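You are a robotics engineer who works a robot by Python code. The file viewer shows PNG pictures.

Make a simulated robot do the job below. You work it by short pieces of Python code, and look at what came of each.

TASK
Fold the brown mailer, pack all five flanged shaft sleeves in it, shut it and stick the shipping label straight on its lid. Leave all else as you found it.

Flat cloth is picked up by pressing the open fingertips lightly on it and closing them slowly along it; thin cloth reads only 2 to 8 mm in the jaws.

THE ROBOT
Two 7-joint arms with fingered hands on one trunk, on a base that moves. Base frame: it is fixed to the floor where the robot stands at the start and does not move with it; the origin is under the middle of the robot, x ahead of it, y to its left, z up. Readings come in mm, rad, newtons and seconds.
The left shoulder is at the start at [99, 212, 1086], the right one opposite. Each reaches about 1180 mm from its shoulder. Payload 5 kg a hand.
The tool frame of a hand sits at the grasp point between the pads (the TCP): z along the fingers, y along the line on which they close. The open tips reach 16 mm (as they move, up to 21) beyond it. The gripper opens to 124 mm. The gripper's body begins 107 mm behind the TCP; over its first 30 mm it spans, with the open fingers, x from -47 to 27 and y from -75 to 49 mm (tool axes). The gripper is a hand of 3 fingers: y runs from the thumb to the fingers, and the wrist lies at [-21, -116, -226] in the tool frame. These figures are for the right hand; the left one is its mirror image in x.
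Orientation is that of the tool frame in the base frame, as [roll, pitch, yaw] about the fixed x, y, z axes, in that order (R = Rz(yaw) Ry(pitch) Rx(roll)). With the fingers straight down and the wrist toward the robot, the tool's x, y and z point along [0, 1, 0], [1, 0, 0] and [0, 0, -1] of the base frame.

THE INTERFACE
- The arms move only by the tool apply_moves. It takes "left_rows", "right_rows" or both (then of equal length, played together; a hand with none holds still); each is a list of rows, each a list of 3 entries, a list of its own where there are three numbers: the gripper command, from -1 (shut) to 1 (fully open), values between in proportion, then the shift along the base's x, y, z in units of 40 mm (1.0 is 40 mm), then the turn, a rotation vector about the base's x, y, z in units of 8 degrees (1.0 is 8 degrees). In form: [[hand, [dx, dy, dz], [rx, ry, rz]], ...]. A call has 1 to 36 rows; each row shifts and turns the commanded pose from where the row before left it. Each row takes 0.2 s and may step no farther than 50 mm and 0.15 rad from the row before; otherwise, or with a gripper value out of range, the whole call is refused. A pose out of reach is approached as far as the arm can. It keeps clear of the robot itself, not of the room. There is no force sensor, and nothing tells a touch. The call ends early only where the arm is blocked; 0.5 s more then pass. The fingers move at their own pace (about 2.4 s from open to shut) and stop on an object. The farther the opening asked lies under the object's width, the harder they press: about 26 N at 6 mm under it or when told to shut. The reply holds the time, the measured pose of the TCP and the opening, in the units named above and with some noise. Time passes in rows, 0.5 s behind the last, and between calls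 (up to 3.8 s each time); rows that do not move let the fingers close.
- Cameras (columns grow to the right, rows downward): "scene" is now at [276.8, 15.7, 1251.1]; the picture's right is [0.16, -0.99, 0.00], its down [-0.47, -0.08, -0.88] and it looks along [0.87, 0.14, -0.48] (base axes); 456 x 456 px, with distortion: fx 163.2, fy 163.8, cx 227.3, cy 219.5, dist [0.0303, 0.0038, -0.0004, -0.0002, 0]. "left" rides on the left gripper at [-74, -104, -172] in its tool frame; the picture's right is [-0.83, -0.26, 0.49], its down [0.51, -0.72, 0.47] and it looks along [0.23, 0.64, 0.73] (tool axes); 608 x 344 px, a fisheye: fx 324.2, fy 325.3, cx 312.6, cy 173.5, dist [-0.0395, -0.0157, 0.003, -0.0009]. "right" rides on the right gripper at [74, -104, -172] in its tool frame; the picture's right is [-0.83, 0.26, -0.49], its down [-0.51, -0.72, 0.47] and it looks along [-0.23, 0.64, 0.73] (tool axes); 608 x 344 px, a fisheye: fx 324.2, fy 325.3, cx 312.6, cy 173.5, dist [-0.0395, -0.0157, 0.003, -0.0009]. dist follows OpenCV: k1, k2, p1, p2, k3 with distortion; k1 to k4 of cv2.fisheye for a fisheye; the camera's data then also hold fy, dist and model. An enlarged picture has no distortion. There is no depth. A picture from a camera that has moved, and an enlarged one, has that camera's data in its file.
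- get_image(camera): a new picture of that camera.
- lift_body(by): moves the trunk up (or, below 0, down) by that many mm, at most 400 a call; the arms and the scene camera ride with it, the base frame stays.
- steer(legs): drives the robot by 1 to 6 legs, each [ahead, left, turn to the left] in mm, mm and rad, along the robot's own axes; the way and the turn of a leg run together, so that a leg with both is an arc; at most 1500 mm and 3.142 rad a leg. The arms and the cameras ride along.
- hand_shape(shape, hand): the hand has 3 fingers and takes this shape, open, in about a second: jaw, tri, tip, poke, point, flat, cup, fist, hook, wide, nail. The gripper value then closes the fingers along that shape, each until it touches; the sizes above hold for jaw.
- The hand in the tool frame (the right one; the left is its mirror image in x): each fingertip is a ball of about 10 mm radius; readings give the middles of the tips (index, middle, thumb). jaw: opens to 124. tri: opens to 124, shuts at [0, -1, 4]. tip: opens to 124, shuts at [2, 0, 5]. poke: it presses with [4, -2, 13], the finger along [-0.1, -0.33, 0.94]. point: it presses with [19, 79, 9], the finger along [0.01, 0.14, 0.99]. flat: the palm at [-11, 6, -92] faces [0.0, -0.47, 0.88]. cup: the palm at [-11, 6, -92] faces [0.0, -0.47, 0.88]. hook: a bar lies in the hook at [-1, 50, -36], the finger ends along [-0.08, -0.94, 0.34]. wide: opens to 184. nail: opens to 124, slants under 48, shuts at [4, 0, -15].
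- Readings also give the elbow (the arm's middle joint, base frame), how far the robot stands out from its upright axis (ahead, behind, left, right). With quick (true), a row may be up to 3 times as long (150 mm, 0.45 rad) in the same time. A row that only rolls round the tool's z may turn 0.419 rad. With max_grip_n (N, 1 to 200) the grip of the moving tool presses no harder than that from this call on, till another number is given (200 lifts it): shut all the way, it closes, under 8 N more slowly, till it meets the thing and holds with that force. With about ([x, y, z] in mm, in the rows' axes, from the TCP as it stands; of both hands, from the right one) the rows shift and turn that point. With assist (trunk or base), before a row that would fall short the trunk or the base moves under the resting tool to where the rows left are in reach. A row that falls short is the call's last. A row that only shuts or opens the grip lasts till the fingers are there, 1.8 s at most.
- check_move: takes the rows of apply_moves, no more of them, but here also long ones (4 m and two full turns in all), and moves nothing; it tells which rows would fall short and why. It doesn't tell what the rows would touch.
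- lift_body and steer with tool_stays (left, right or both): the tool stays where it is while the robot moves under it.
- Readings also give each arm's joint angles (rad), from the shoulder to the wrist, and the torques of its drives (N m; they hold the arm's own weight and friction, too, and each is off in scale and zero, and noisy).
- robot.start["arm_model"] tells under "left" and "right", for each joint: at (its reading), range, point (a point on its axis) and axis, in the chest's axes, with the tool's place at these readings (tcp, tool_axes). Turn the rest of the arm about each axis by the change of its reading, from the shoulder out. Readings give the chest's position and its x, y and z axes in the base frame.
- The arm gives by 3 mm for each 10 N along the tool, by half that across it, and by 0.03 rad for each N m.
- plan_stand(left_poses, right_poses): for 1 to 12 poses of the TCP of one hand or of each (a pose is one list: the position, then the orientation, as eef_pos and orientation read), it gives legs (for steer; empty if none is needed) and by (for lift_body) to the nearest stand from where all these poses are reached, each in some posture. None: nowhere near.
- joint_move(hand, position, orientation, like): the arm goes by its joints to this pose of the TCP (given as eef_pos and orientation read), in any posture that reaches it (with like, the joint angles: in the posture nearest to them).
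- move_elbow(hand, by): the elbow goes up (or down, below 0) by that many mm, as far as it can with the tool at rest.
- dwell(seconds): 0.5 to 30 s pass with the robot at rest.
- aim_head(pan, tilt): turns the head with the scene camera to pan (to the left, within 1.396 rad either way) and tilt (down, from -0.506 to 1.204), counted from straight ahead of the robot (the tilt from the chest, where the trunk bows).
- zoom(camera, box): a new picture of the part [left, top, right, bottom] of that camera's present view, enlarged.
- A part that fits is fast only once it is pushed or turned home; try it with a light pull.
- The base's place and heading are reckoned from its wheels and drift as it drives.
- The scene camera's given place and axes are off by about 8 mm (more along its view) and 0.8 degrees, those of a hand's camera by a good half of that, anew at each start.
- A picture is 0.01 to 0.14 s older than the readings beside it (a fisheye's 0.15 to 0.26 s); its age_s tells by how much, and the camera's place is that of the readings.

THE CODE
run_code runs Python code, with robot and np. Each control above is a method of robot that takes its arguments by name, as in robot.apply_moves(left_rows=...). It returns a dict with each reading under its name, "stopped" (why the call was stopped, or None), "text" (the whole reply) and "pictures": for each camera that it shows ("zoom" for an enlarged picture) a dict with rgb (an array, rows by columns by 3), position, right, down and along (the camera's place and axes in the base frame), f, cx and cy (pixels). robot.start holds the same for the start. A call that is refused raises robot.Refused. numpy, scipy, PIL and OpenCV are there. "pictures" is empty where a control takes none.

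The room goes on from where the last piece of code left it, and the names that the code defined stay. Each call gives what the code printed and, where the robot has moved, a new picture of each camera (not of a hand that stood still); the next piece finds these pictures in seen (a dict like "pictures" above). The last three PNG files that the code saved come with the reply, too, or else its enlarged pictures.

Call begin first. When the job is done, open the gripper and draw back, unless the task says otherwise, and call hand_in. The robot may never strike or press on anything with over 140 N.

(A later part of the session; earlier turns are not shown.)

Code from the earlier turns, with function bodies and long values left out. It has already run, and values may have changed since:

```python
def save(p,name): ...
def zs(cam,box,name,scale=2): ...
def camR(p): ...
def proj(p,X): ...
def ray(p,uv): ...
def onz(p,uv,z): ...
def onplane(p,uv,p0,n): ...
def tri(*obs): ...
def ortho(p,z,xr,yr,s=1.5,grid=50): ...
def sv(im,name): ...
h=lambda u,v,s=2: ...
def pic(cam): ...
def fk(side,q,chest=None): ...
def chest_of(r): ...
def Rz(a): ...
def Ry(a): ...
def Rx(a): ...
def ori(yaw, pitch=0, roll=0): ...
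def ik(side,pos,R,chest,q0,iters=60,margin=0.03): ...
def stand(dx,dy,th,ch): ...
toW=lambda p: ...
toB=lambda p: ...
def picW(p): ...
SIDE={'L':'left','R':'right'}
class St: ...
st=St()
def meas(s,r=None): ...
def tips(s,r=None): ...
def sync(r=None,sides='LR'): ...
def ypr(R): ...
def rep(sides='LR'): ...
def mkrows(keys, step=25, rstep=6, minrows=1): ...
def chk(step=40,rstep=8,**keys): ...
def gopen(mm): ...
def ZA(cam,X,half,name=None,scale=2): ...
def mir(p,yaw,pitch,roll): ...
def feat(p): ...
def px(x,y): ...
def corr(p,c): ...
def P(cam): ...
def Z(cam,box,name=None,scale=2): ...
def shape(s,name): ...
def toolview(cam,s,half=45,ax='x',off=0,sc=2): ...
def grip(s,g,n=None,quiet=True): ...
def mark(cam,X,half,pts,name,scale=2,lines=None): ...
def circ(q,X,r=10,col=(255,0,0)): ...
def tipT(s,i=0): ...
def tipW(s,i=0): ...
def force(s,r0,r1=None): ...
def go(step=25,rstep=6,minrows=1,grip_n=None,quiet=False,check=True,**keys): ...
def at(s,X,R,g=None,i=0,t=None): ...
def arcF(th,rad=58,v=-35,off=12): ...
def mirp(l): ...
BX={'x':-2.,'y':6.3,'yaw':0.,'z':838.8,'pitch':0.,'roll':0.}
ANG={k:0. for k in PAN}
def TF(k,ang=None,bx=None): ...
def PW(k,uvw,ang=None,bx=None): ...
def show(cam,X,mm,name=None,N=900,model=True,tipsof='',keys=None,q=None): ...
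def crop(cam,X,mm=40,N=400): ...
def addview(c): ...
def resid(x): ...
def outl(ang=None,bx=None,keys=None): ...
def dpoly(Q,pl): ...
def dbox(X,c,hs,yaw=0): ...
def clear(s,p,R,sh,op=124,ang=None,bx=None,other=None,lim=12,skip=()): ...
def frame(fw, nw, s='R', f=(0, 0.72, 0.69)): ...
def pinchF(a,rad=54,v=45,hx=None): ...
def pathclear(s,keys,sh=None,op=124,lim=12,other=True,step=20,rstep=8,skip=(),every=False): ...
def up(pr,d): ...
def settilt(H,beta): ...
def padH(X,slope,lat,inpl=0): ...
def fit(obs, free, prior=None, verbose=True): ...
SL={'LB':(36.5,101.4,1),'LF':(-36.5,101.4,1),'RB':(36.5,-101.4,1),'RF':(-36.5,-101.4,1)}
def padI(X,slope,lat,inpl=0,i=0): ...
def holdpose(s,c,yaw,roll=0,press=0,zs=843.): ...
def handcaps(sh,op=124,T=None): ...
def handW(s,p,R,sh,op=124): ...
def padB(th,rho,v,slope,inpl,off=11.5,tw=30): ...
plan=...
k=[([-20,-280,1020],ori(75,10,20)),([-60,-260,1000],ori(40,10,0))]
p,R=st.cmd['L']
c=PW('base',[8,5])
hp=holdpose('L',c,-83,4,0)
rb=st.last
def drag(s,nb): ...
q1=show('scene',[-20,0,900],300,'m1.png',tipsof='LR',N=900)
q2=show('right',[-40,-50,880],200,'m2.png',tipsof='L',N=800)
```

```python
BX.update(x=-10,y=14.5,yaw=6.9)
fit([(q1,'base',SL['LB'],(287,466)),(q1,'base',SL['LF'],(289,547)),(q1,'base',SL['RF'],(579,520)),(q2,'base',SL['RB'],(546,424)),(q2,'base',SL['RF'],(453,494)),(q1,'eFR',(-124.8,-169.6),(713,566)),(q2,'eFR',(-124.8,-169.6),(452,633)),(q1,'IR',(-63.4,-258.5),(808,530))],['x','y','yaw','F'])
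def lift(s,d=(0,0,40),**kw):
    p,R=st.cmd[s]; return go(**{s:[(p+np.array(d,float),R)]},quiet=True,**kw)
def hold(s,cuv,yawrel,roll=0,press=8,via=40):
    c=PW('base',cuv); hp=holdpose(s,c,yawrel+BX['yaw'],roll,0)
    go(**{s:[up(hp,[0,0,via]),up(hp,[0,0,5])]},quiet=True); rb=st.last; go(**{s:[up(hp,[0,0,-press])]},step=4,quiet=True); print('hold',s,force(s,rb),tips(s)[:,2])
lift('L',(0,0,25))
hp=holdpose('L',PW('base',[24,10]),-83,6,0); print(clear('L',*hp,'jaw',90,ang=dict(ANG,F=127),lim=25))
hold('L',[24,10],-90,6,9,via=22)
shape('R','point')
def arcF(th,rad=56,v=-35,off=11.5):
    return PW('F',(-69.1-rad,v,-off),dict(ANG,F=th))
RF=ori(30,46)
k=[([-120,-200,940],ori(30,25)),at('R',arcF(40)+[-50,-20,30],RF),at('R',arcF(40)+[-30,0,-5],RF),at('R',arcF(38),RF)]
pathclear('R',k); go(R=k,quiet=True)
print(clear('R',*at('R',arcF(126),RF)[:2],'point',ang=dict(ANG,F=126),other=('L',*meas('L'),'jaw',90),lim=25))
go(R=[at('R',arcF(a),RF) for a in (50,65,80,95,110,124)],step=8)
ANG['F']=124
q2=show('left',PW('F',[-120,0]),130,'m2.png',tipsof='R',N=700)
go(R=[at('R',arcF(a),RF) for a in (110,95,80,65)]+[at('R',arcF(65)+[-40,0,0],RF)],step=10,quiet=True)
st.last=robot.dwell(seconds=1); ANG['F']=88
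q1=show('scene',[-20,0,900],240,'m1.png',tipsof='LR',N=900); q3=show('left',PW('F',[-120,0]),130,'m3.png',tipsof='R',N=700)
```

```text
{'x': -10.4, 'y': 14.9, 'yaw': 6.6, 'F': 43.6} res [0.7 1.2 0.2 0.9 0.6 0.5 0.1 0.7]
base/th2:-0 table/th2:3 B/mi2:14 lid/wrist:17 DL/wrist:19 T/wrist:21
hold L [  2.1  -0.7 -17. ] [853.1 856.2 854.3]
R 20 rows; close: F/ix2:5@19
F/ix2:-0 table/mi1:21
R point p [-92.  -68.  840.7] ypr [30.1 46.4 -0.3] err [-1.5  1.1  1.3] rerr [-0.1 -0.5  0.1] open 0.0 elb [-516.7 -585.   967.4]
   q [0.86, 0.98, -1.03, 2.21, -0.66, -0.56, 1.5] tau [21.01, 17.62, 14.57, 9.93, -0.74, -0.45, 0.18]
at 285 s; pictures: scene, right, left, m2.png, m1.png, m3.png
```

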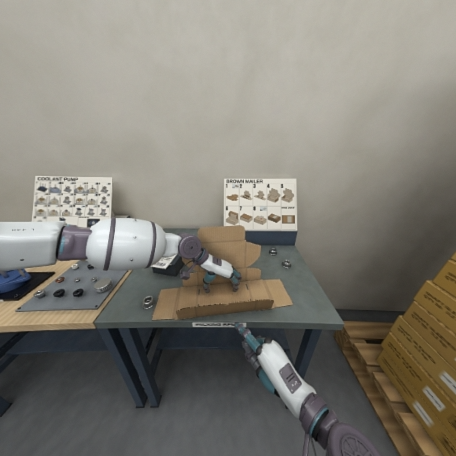

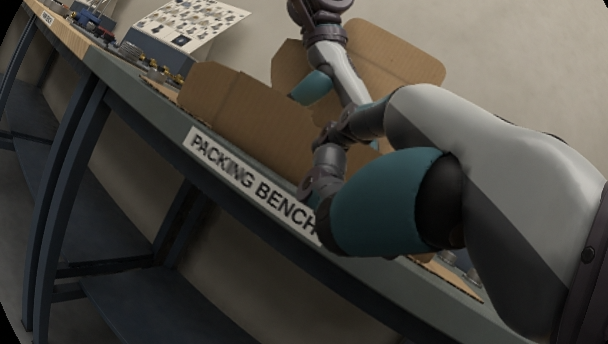

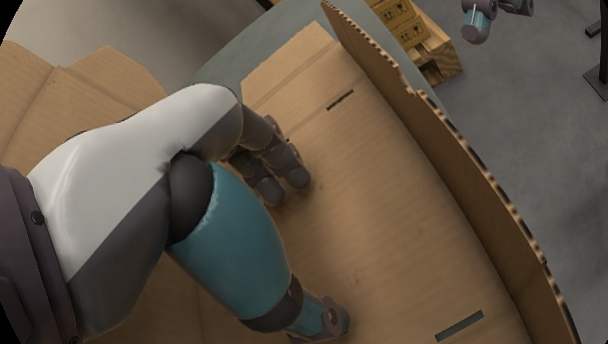

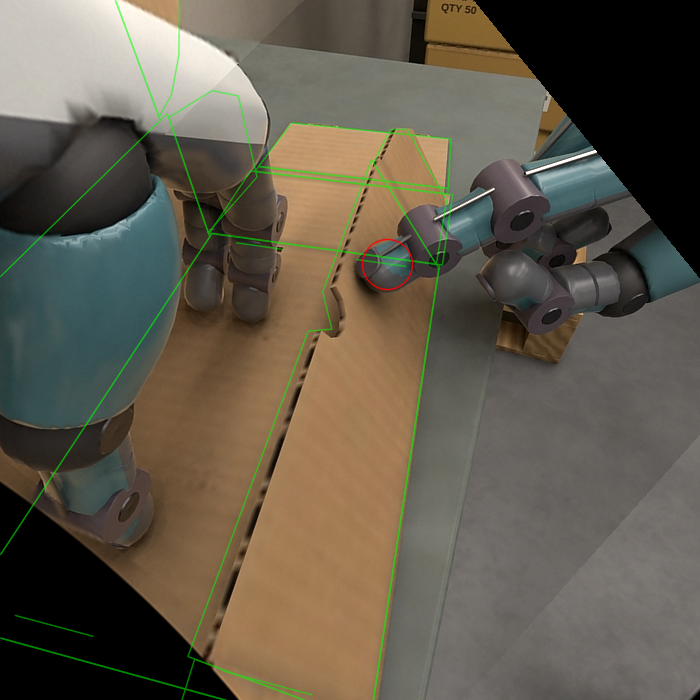

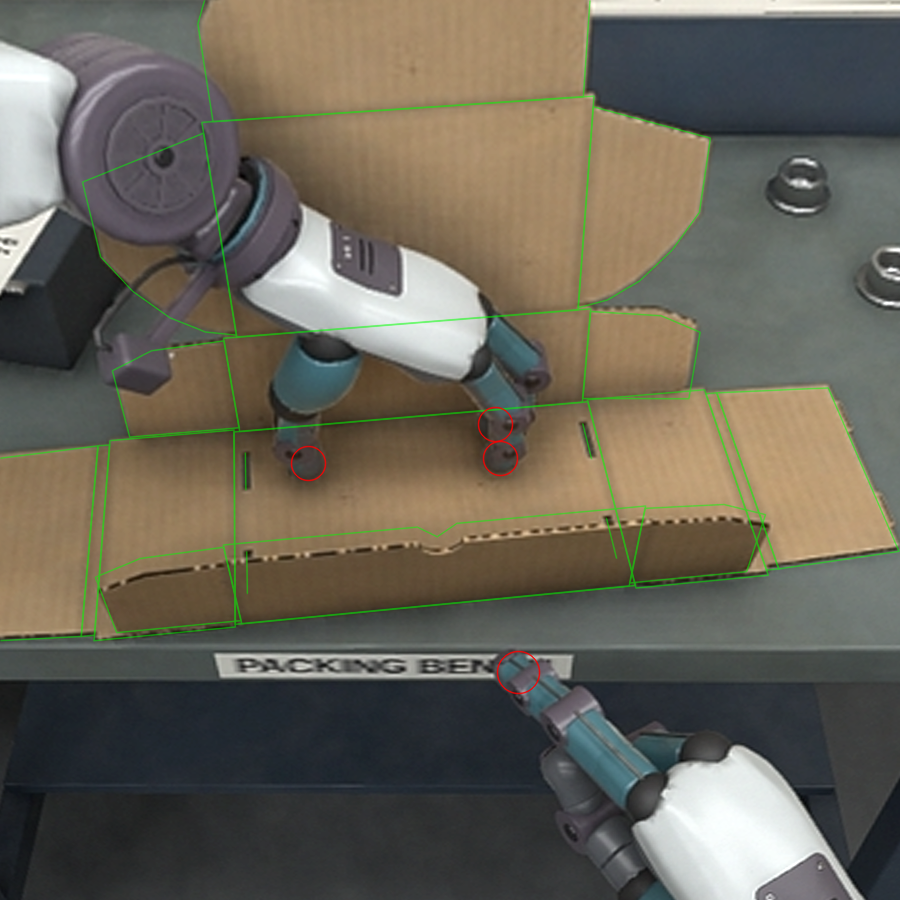

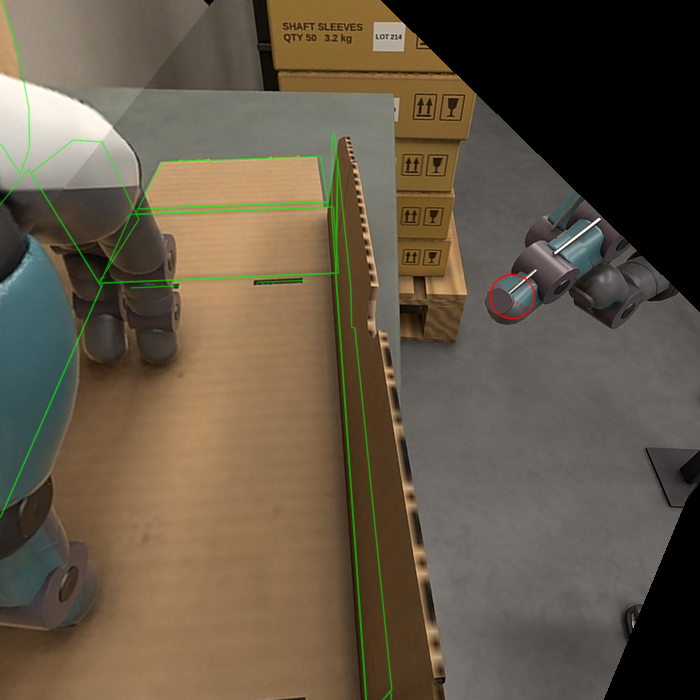

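```python
fit([(q1,'eFR',(-124.8,-169.6),(768,524)),(q1,'eFL',(-124.8,169.6),(103,590)),(q1,'F',(-142,-104.7),(643,524)),(q3,'F',(-142,10),(383,333))],['F'])
go(R=[at('R',arcF(a),RF) for a in (70,85,100,115,125,132)],step=8,quiet=True)
ANG['F']=128
q2=show('left',PW('F',[-120,0]),130,tipsof='R',N=600)
go(R=[at('R',arcF(a),RF) for a in (115,100,85,70)]+[at('R',arcF(70)+[-40,0,0],RF)],step=10,quiet=True)
st.last=robot.dwell(seconds=1); ANG['F']=88
q1=show('scene',[-20,0,900],240,'m1.png',tipsof='LR',N=900); q3=show('left',PW('F',[-120,0]),130,tipsof='R',N=600); sv(np.hstack([q2['ov'],q3['ov']]),'m2.png')
```

```text
{'F': 80.6} res [1.1 4.5 3.3 1.5]
at 292 s; pictures: scene, right, m1.png, m2.png
```

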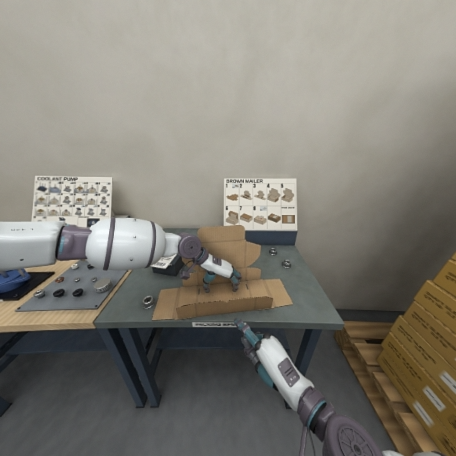

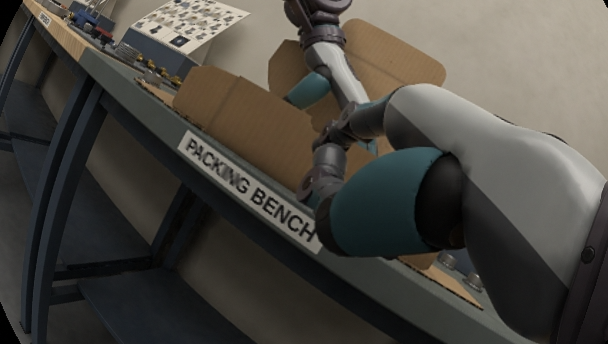

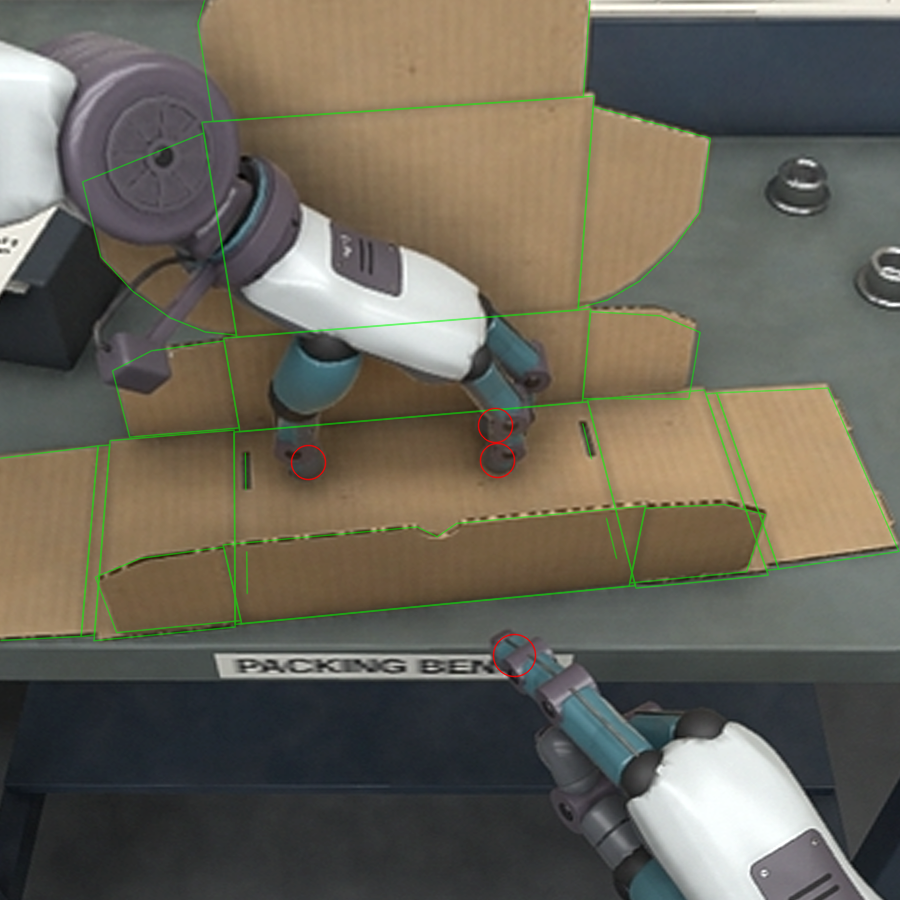

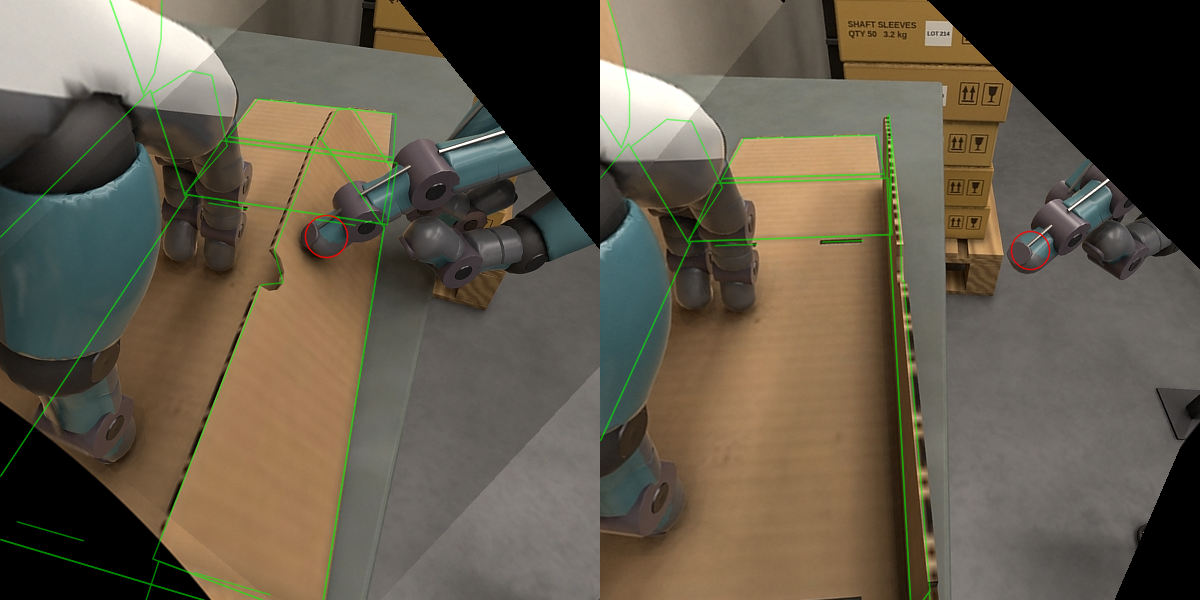

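```python
ANG['F']=88
go(R=[at('R',[-170,-150,900],ori(40,35)),([-130,-260,930],ori(50,20))],quiet=True)
lift('L',(0,0,90))
Rp=ori(BX['yaw'],2); pp=PW('F',(-69.1-48,32,0))
k=[(pp+[10,20,90],ori(-40,2),gopen(45)),(pp+[0,0,60],Rp),(pp,Rp)]; pathclear('L',k,lim=25)
go(L=k,quiet=True); grip('L',-1,n=20,quiet=False)
drag('L',dict(x=-61,y=-3,yaw=0))
grip('L',gopen(45)); lift('L',(0,0,60))
q1=show('scene',[-40,0,880],300,'m1.png',tipsof='LR',N=900); q2=show('right',[-40,-50,880],200,'m2.png',tipsof='L',N=800)
```

```text
L 15 rows; close: F/th2:20@13
1.3 [[-9.3, 8.5, 5.0], [16.7, 8.3, 4.7], [-0.3, -11.8, 2.8]] None
L jaw p [-132.3   29.3  890.3] ypr [-0.   2.4 -0.2] err [-0.6  0.3  0.6] rerr [-0.2 -0.4 -0. ] open 0.0 elb [-235.3  455.1 1288.1]
   q [2.23, 0.58, -2.08, 2.31, 0.7, -1.35, 1.94] tau [35.37, -0.51, 13.63, 2.57, -1.44, -0.08, 0.25]
at 308 s; pictures: scene, right, left, m1.png, m2.png
```

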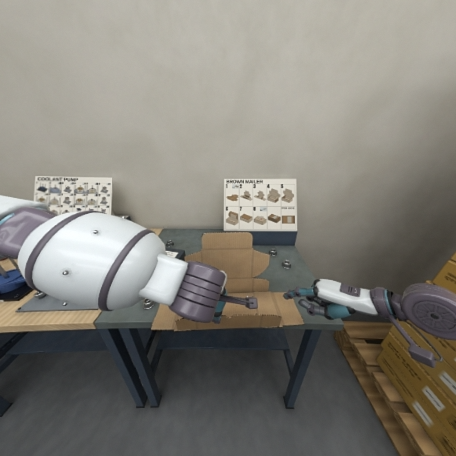

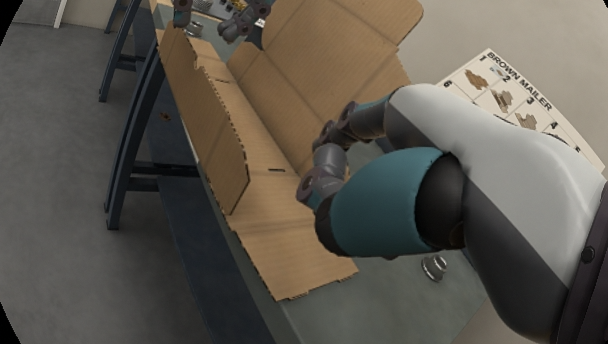

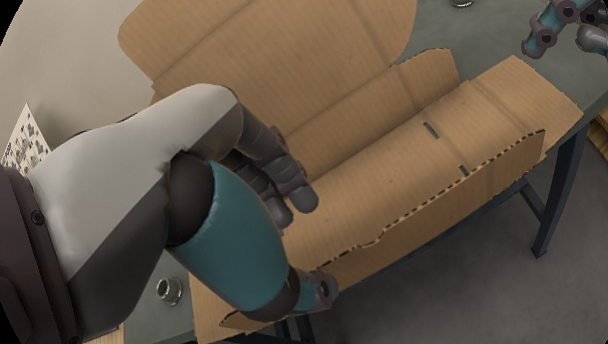

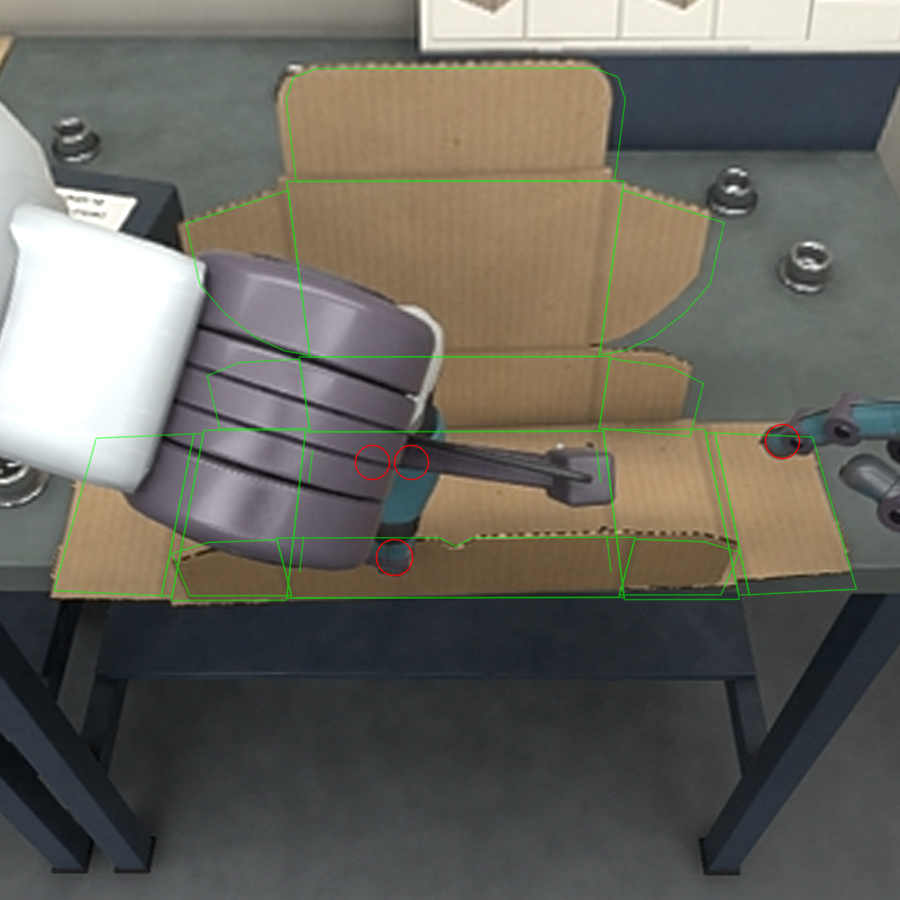

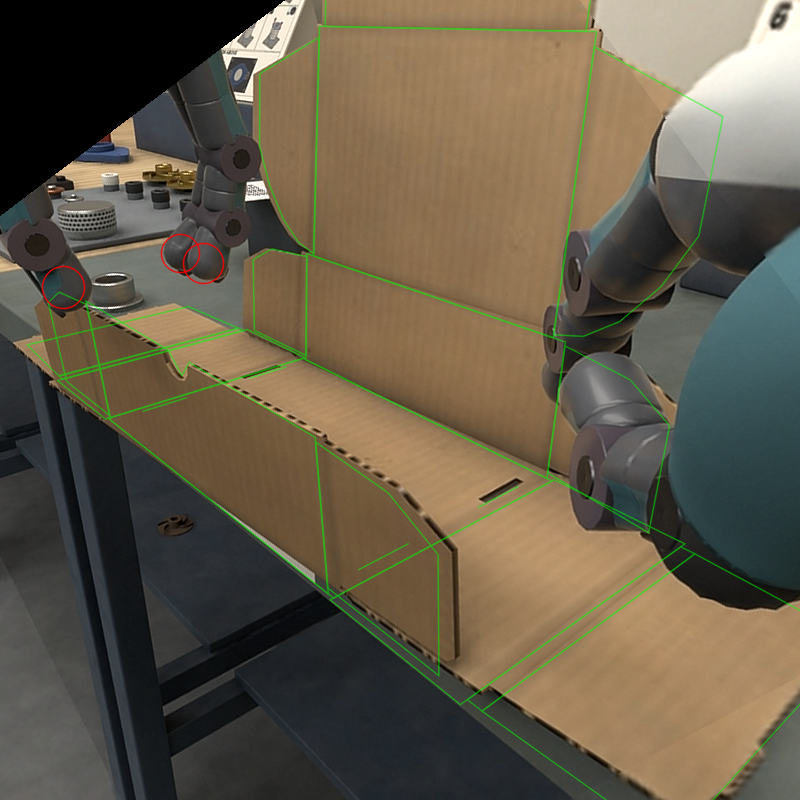

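```python
fit([(q2,'base',SL['RB'],(501,491)),(q1,'IL',(-63.4,258.5),(51,596)),(q1,'IR',(-63.4,-258.5),(849,572)),(q1,'SR',(-70.8,-181.9),(737,586)),(q1,'SL',(-70.8,181.9),(172,603)),(q2,'SR',(-70.8,-181.9),(481,700)),(q1,'eFR',(-124.8,-169.6),(736,540)),(q1,'lid',(276,-97.3),(611,169)),(q1,'lid',(276,97.3),(279,178))],['x','y','yaw','F','B'])
Rp=ori(BX['yaw'],2); pp=PW('F',(-69.1-48,-32,0))
go(L=[(pp+[0,0,60],Rp),(pp,Rp)],quiet=True); grip('L',-1,n=20,quiet=False)
drag('L',dict(x=-63,y=-1,yaw=-0.5))
grip('L',gopen(45)); lift('L',(0,0,70))
BX.update(x=-62,y=0,yaw=0)
hp=holdpose('L',PW('base',[0,30]),-90,0,0)
go(L=[(hp[0]+[-20,0,100],ori(-50,0),gopen(55)),up(hp,[0,0,90])],quiet=True)
q1=show('scene',[-40,0,880],300,'m1.png',tipsof='LR',N=900); q2=show('left',[-60,-50,860],200,'m2.png',tipsof='L',N=800)
```

```text
{'x': -57.6, 'y': -0.9, 'yaw': 1.9, 'F': 87.7, 'B': 84.7} res [1.2 1.  1.6 0.3 1.  3.4 0.6 1.  0.7]
2.2 [[-8.9, 7.3, 4.3], [14.6, 7.4, 4.7], [-0.9, -13.5, 2.1]] None
L jaw p [-137.3  -30.8  890.9] ypr [-0.4  2.3  0.1] err [-3.   1.6  1.2] rerr [ 0.1 -0.3  0.1] open 0.0 elb [-204.   394.1 1289.3]
   q [2.21, 0.44, -2.04, 2.25, 0.75, -1.4, 1.99] tau [39.53, -0.92, 13.69, 2.08, -1.32, -0.07, 0.42]
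at 320 s; pictures: scene, left, m1.png, m2.png
```

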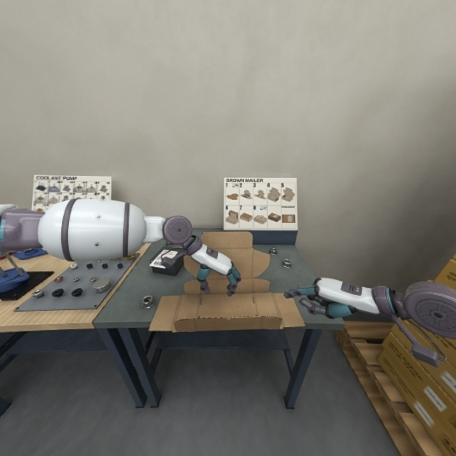

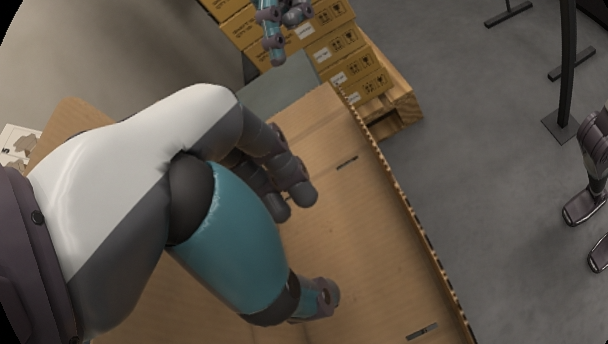

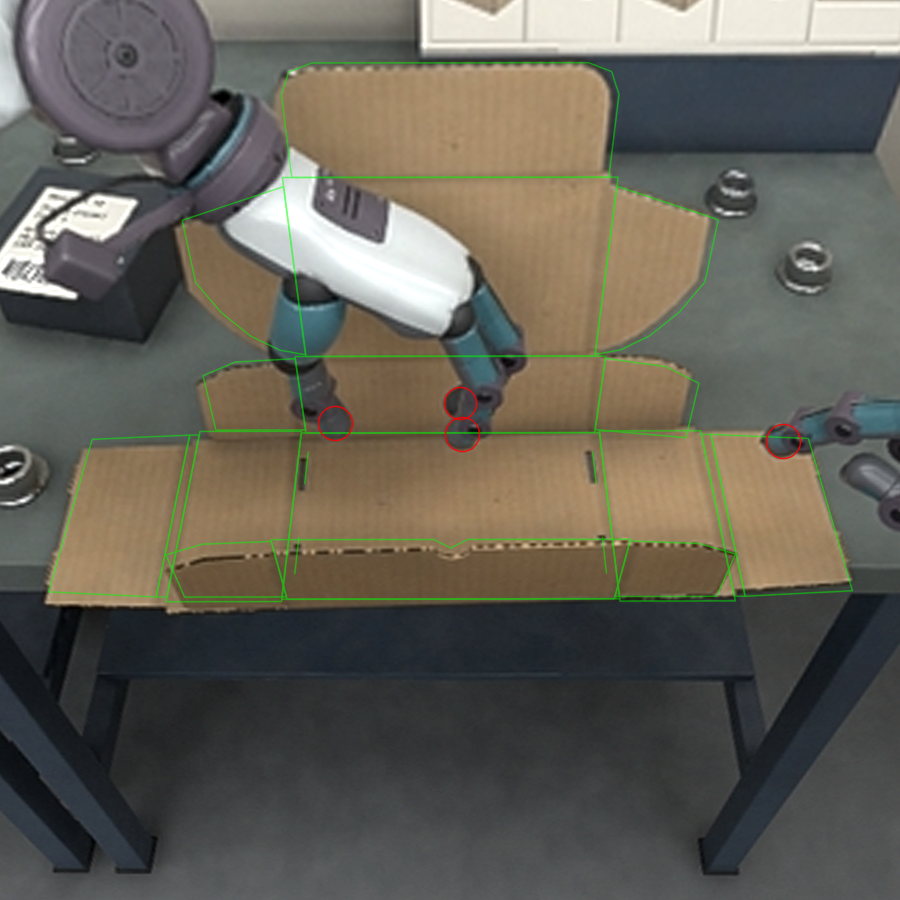

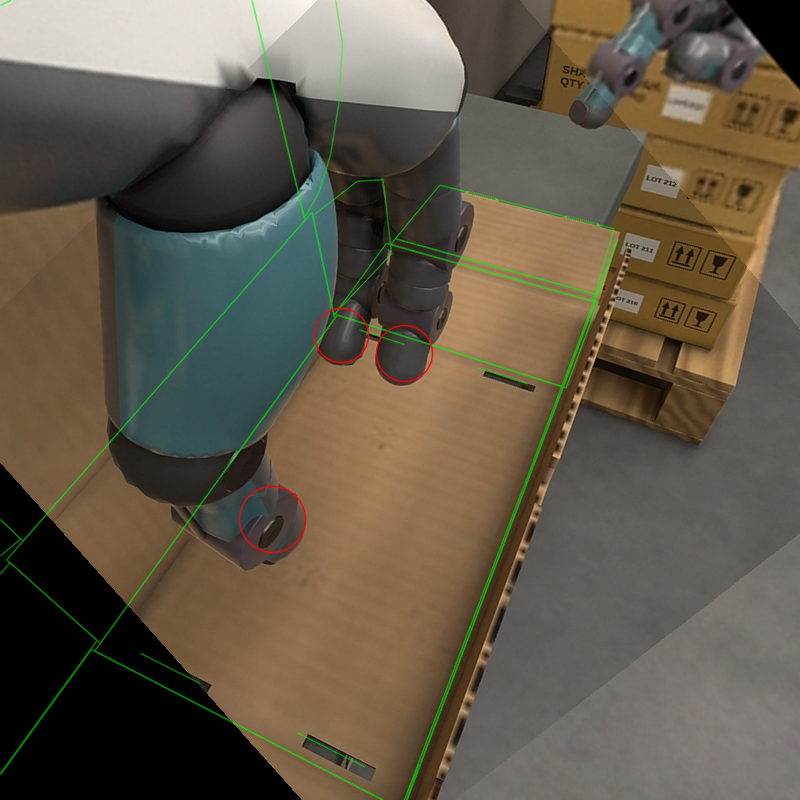

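```python
fit([(q2,'base',SL['RF'],(509,380)),(q2,'base',SL['LF'],(339,758)),(q1,'base',SL['LB'],(303,474)),(q1,'base',SL['RB'],(591,467)),(q1,'IL',(-63.4,258.5),(46,602)),(q1,'IR',(-63.4,-258.5),(849,580)),(q1,'eFR',(-124.8,-169.6),(734,552)),(q1,'eFL',(-124.8,169.6),(168,568)),(q1,'lid',(276,-97.3),(611,175)),(q1,'lid',(276,97.3),(277,183))],['x','y','yaw','F','B'])
hold('L',[8,22],-90,0,8,via=50)
def earpt(e,ph,rad=48,h=30,off=11.5):
    su=-1 if e[1]=='F' else 1; sv_=1 if e[2]=='L' else -1
    return PW(e,(su*(69.1+h),sv_*(104.7+rad),-off),dict(ANG,**{e:ph}))
def earori(e,ph):
    sv_=1 if e[2]=='L' else -1
    y=(65+ph*0.15) if e[1]=='F' else (108-ph*0.05)
    return ori(-sv_*y+BX['yaw'],10)
def oth(s): return (s,*meas(s),st.last[SIDE[s]+'_shape'],st.last[SIDE[s]+'_opening'])
for e in ('eFR','eBR'):
    for ph in (-15,0,30,60,90,110,130):
        p,R,_=at('R',earpt(e,ph),earori(e,ph)); print(e,ph,clear('R',p,R,'point',ang=dict(ANG,**{e:max(ph,0),'eFR':(max(ph,0) if e=='eFR' else 90)}),other=oth('L'),lim=15),'| L',clear(*oth('L'),ang=dict(ANG,**{e:ph}),lim=15,skip=('base','table')))
```

```text
{'x': -64.5, 'y': 1.2, 'yaw': 1.5, 'F': 86.3, 'B': 84.4} res [4.9 1.6 0.8 0.3 1.4 3.3 1.2 2.5 0.6 1.4]
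hold L [  0.6  -1.7 -16.1] [854.2 854.1 855. ]
eFR -15 eFR/ix2:12 | L 
eFR 0 eFR/ix2:0 | L 
eFR 30 eFR/ix2:0 | L 
eFR 60 eFR/ix2:0 | L 
eFR 90 eFR/ix2:-0 | L 
eFR 110 eFR/ix2:-0 | L 
eFR 130 eFR/ix2:0 | L 
eBR -15 eBR/ix2:12 | L 
eBR 0 eBR/ix2:0 | L 
eBR 30 eBR/ix2:0 | L 
eBR 60 eBR/ix2:0 DR/mi0:4 | L 
eBR 90 DR/palm:-10 eBR/ix2:-0 | L 
eBR 110 DR/palm:-14 eBR/ix2:0 | L 
eBR 130 DR/palm:-20 eBR/ix2:0 B/mi0:6 lid/mi0:13 | L eBR/mi0:8
at 322 s; pictures: scene, left
```

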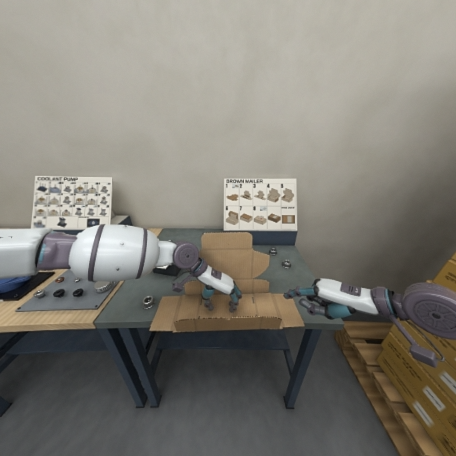

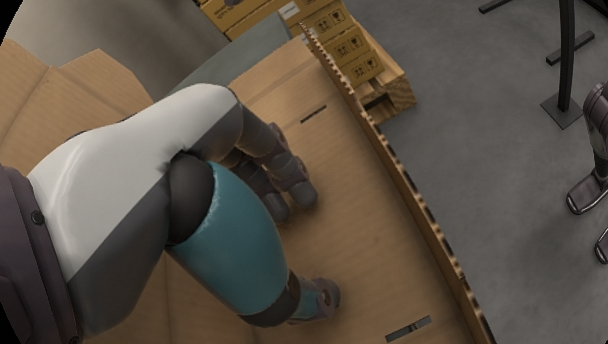

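```python
def earori(e,ph):
    sv_=1 if e[2]=='L' else -1
    if e[1]=='F': return ori(-sv_*(65+ph*0.15)+BX['yaw'],10)
    return ori(-sv_*(106-max(ph,0)*0.24)+BX['yaw'],20)
for ph in (-15,0,30,60,90,110,130):
    e='eBR'; p,R,_=at('R',earpt(e,ph),earori(e,ph)); print(e,ph,clear('R',p,R,'point',ang=dict(ANG,**{e:max(ph,0),'eFR':90}),other=oth('L'),lim=15))
e='eFR'; EK=lambda s,e,ph,**kw: at(s,earpt(e,ph,**kw),earori(e,ph))
k=[up(EK('R',e,-25),[-20,-50,50]),EK('R',e,-25)]; pathclear('R',k,lim=20); go(R=k,quiet=True)
go(R=[EK('R',e,ph) for ph in (-10,5,20,35,50,65,80,95,110,120,128)],step=8)
ANG[e]=125
q1=show('scene',PW('base',[-30,-100,30]),110,tipsof='R',N=600); q2=show('left',PW('base',[-30,-100,30]),110,tipsof='R',N=600)
go(R=[EK('R',e,ph) for ph in (110,95,80,65)]+[up(EK('R',e,65),[0,-40,10])],step=10,quiet=True); st.last=robot.dwell(seconds=1)
ANG[e]=90
q3=show('scene',PW('base',[-30,-100,30]),110,tipsof='R',N=600); q4=show('left',PW('base',[-30,-100,30]),110,tipsof='R',N=600)
def quad(qs_,name): sv(np.vstack([np.hstack([q['ov'] for q in qs_[i:i+2]]) for i in range(0,len(qs_),2)]),name)
quad([q1,q2,q3,q4],'m1.png')
```

```text
eBR -15 eBR/ix2:12
eBR 0 eBR/ix2:0
eBR 30 eBR/ix2:0
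eBR 60 eBR/ix2:0
eBR 90 eBR/ix2:-0
eBR 110 eBR/ix2:0
eBR 130 eBR/ix2:0
R 8 rows; close: eFR/ix2:19@7
R point p [ -76.1 -160.7  858.3] ypr [85.8 10.1 -0.1] err [-0.7  0.3 -2.5] rerr [ 0.1 -0.1  0. ] open 118.8 elb [-396.2 -602.8 1124.3]
   q [1.62, 1.05, -1.38, 1.84, 1.97, -0.87, -0.98] tau [32.21, 9.89, 18.3, 4.67, 1.18, 0.78, 0.17]
at 333 s; pictures: scene, right, m1.png
```

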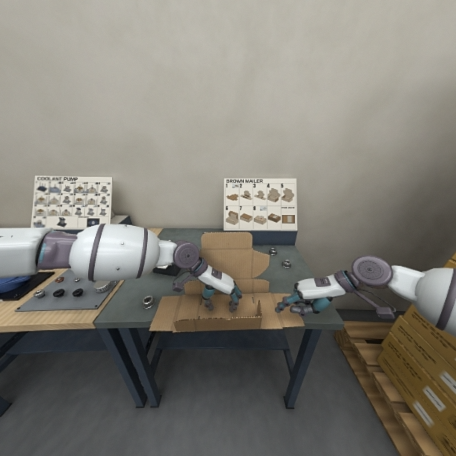

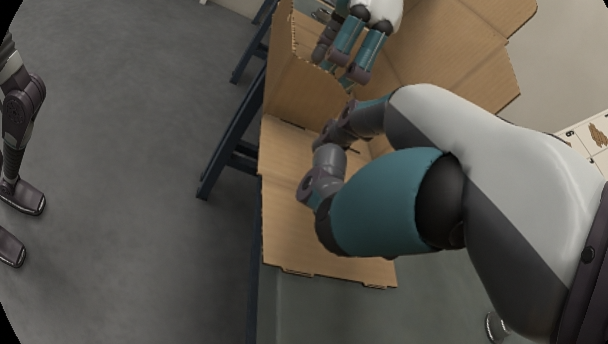

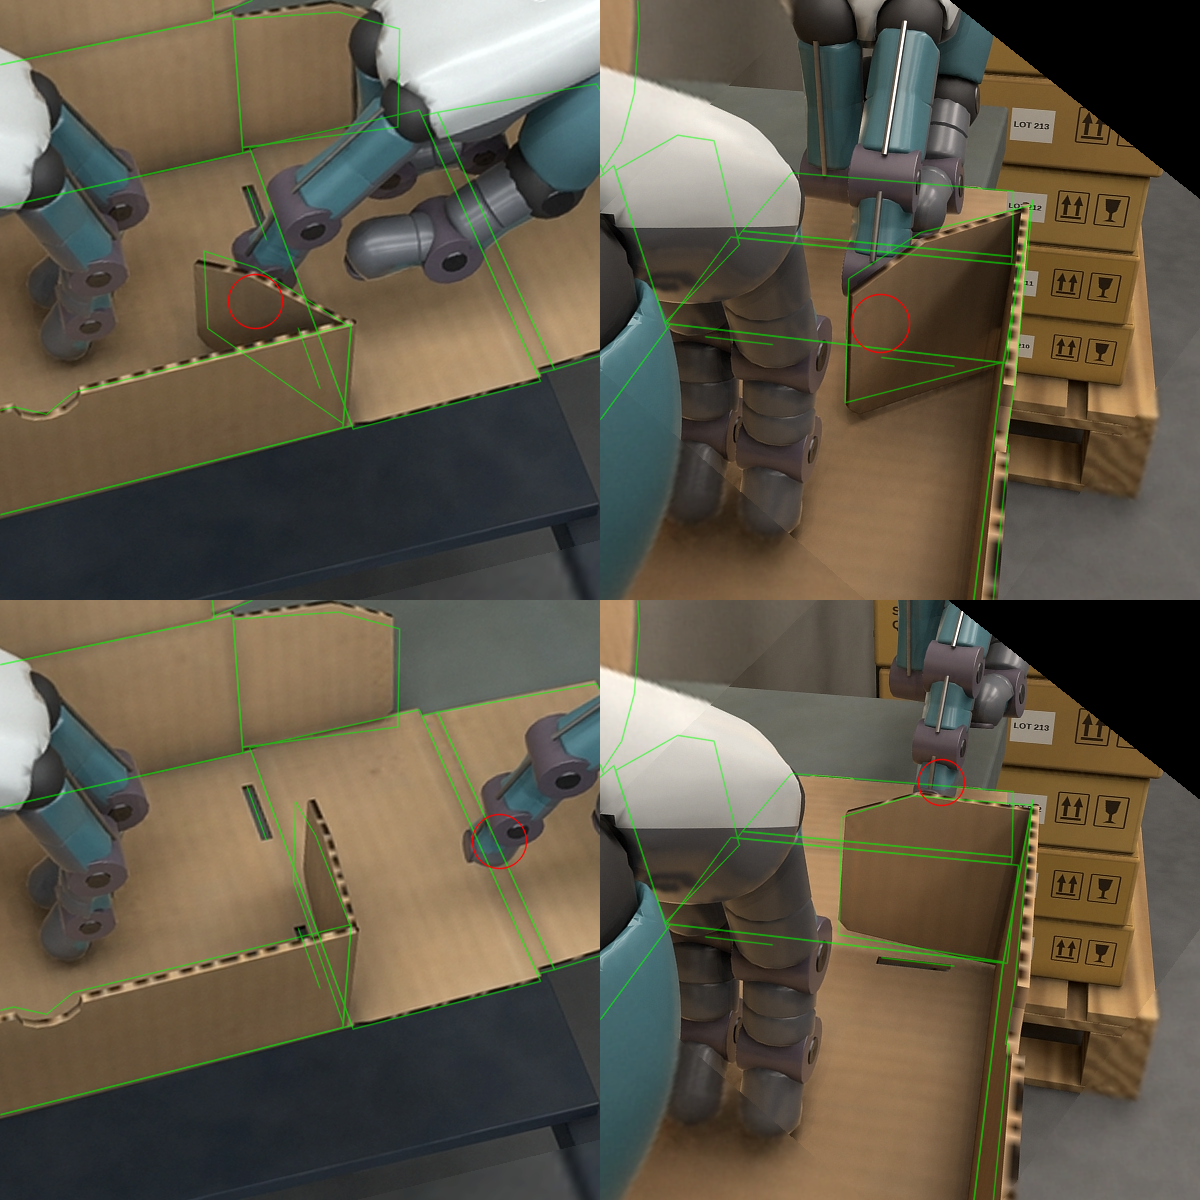

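```python
ANG.update(eFR=89,F=85.5)
e='eBR'
k=[up(EK('R',e,20),[0,-70,10]),up(EK('R',e,-25),[0,-60,10]),EK('R',e,-25)]; pathclear('R',k,lim=20); go(R=k,quiet=True)
go(R=[EK('R',e,ph) for ph in (-10,5,20,35,50,65,80,95,110,120,131)],step=8)
ANG[e]=130
q1=show('scene',PW('base',[10,-100,30]),110,tipsof='R',N=600); q2=show('right',PW('base',[10,-100,30]),110,tipsof='R',N=600)
go(R=[EK('R',e,ph) for ph in (110,95,80,65)]+[up(EK('R',e,65),[0,-50,10])],step=10,quiet=True)
ANG[e]=90
q3=show('scene',PW('base',[10,-100,30]),110,tipsof='R',N=600); q4=show('right',PW('base',[10,-100,30]),110,tipsof='R',N=600)
quad([q1,q2,q3,q4],'m1.png')
```

```text
R 14 rows; close: table/ix2:19@13
R point p [ -32.4 -153.1  849. ] ypr [76.3 19.9  0. ] err [ 0.4  1.4 -0.3] rerr [-0.1  0.   0.2] open 118.8 elb [-399.9 -600.7 1107.9]
   q [1.54, 1.04, -1.35, 1.76, 2.13, -0.69, -1.08] tau [32.73, 11.55, 18.94, 5.37, 1.11, 0.97, 0.18]
at 344 s; pictures: scene, right, m1.png
```

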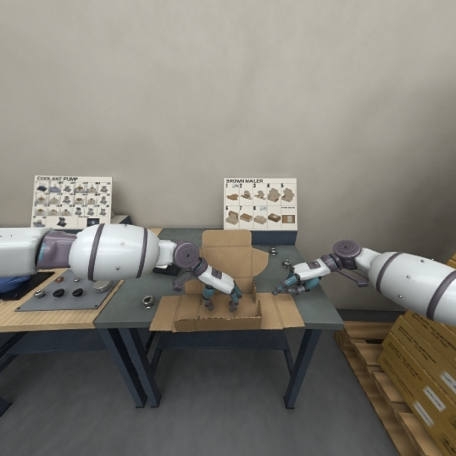

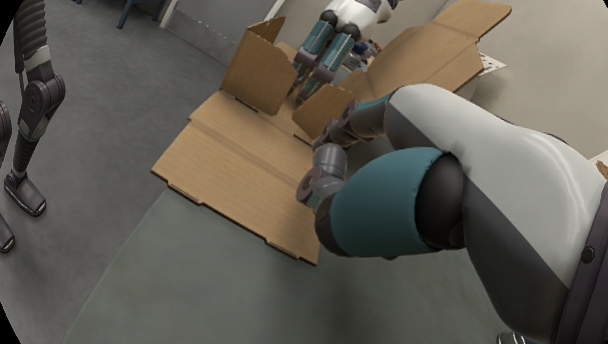

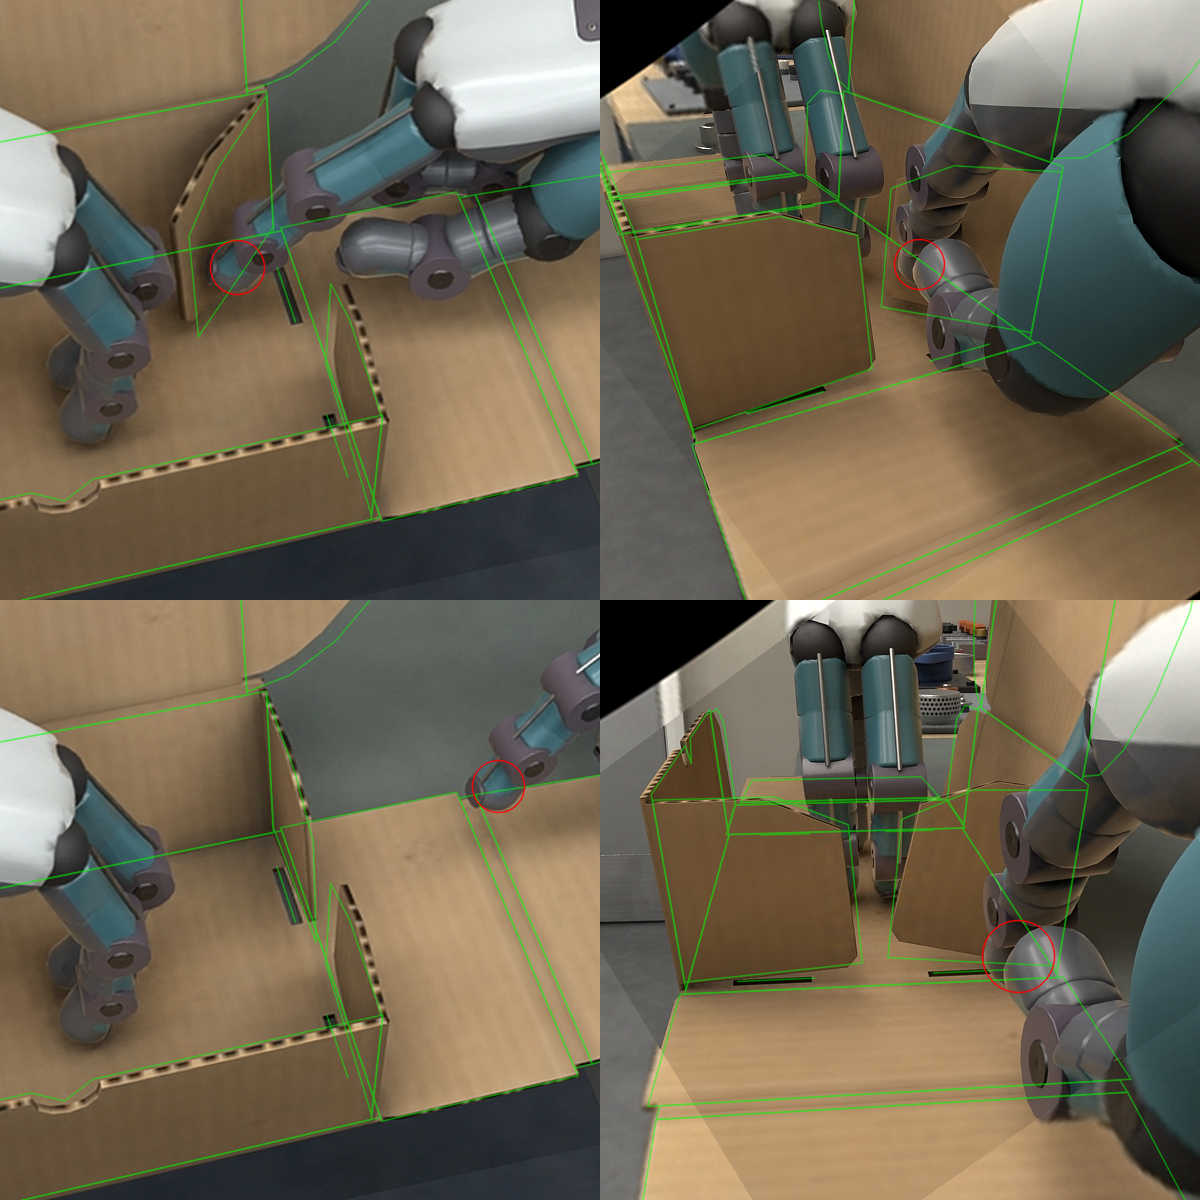

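```python
ANG.update(B=80.5,F=84.5,eFR=85,eBR=90,lid=-1)
def sidept(sd,th,rad=57,u=-58,off=11.5):
    sg=1 if sd=='L' else -1
    return PW('S'+sd,(u,sg*(108.1+rad),-off),dict(ANG,**{'S'+sd:th}))
def sidekeys(s):
    sg=1 if s=='L' else -1; K=[]
    for th,u,y,pi in [(-6,-95,25,46),(-6,-60,25,46),(5,-60,25,46),(15,-59,25,46),(28,-56,30,44),(42,-50,40,40),(56,-42,52,34),(70,-34,62,28),(82,-28,70,24),(91,-25,75,22)]:
        K.append((th,at(s,sidept(s,th,u=u),ori(-sg*y,pi))))
    return K
for th,(p,R,_) in sidekeys('R'): print(th,p+R@tipT('R'),clear('R',p,R,'point',ang=dict(ANG,SR=max(th,0)),other=oth('L'),lim=15))
K=[k for th,k in sidekeys('R')]
k=[up(st.cmd['R'],[-60,-30,30]),up(K[0],[-10,-60,80]),up(K[0],[-10,-10,20]),K[0]]; pathclear('R',k,lim=25); _=chk(R=k+K[1:],step=60,rstep=10)
```

```text
-6 [-155.1 -164.8  824.3] 
-6 [-120.1 -163.9  824.3] SR/ix1:3 table/ix2:4 PR/ix1:6 IR/ix1:9
5 [-120.1 -166.2  835.2] SR/ix1:-2 PR/ix1:1 table/ix2:4 IR/ix1:6
15 [-119.1 -166.4  845.3] SR/ix1:-1 PR/ix1:2 table/ix2:4 IR/ix1:6
28 [-116.1 -164.1  858.3] SR/ix2:0 PR/ix1:2 IR/ix1:4 table/ix2:11
42 [-110.3 -158.2  871.3] SR/ix2:0 PR/ix1:4 IR/ix1:5
56 [-102.5 -149.4  882.5] SR/ix2:0 PR/ix1:8 IR/ix1:10
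70 [ -94.8 -138.1  891.3] SR/ix2:-0 PR/ix2:9 IR/ix1:13
82 [ -89.1 -126.9  896.5] SR/ix2:0 eFR/ix2:7 PR/ix2:9 IR/ix2:15
91 [ -86.3 -118.1  898.9] eFR/ix2:-2 SR/ix2:0 PR/ix2:9 IR/ix2:15
R 19 rows; close: SR/ix2:18@18 PR/ix2:25@17
every row is in reach
right fingertips at the last pose, as now bent (base frame): [[745.0, -145.0, 897.0], [775.0, -251.0, 929.0], [739.0, -194.0, 912.0]]
at 344 s; pictures: scene
```

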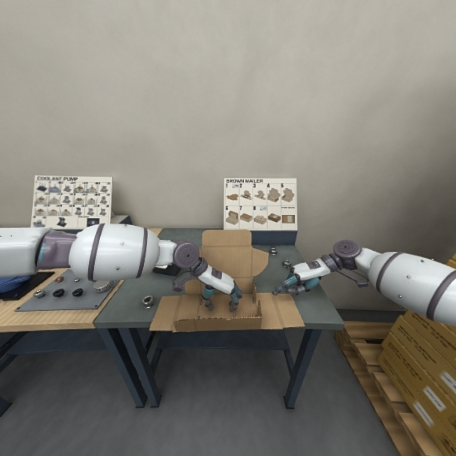

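```python
go(R=k,quiet=True); go(R=K[1:7],step=8,rstep=4)
ANG['SR']=56
q1=show('scene',PW('base',[0,-120,50]),130,tipsof='R',N=600); q2=show('right',PW('base',[0,-120,50]),130,tipsof='R',N=600)
go(R=K[7:],step=6,rstep=4); ANG['SR']=90
q3=show('scene',PW('base',[0,-120,50]),130,tipsof='R',N=600); q4=show('left',PW('base',[0,-120,50]),130,tipsof='R',N=600)
quad([q1,q2,q3,q4],'m1.png')
```

```text
R point p [-126.2 -211.5  837.6] ypr [52.  34.   0.1] err [ 0.4 -0.5 -1.5] rerr [0. 0. 0.] open 0.1 elb [-573.7 -658.6 1103.5]
   q [0.8, 1.31, -0.84, 2.1, 2.37, -0.15, -1.33] tau [18.0, 27.38, 16.06, 10.51, 0.42, 0.31, 0.23]
R point p [ -86.3 -192.8  868.9] ypr [75.3 22.2  0.2] err [ 0.1 -1.3 -0.7] rerr [0.2 0.1 0.3] open 119.0 elb [-476.7 -633.8 1095.3]
   q [1.3, 1.17, -1.08, 1.9, 2.11, -0.73, -1.08] tau [27.94, 15.62, 17.55, 7.48, 1.42, 1.32, 0.16]
at 356 s; pictures: scene, right, m1.png
```

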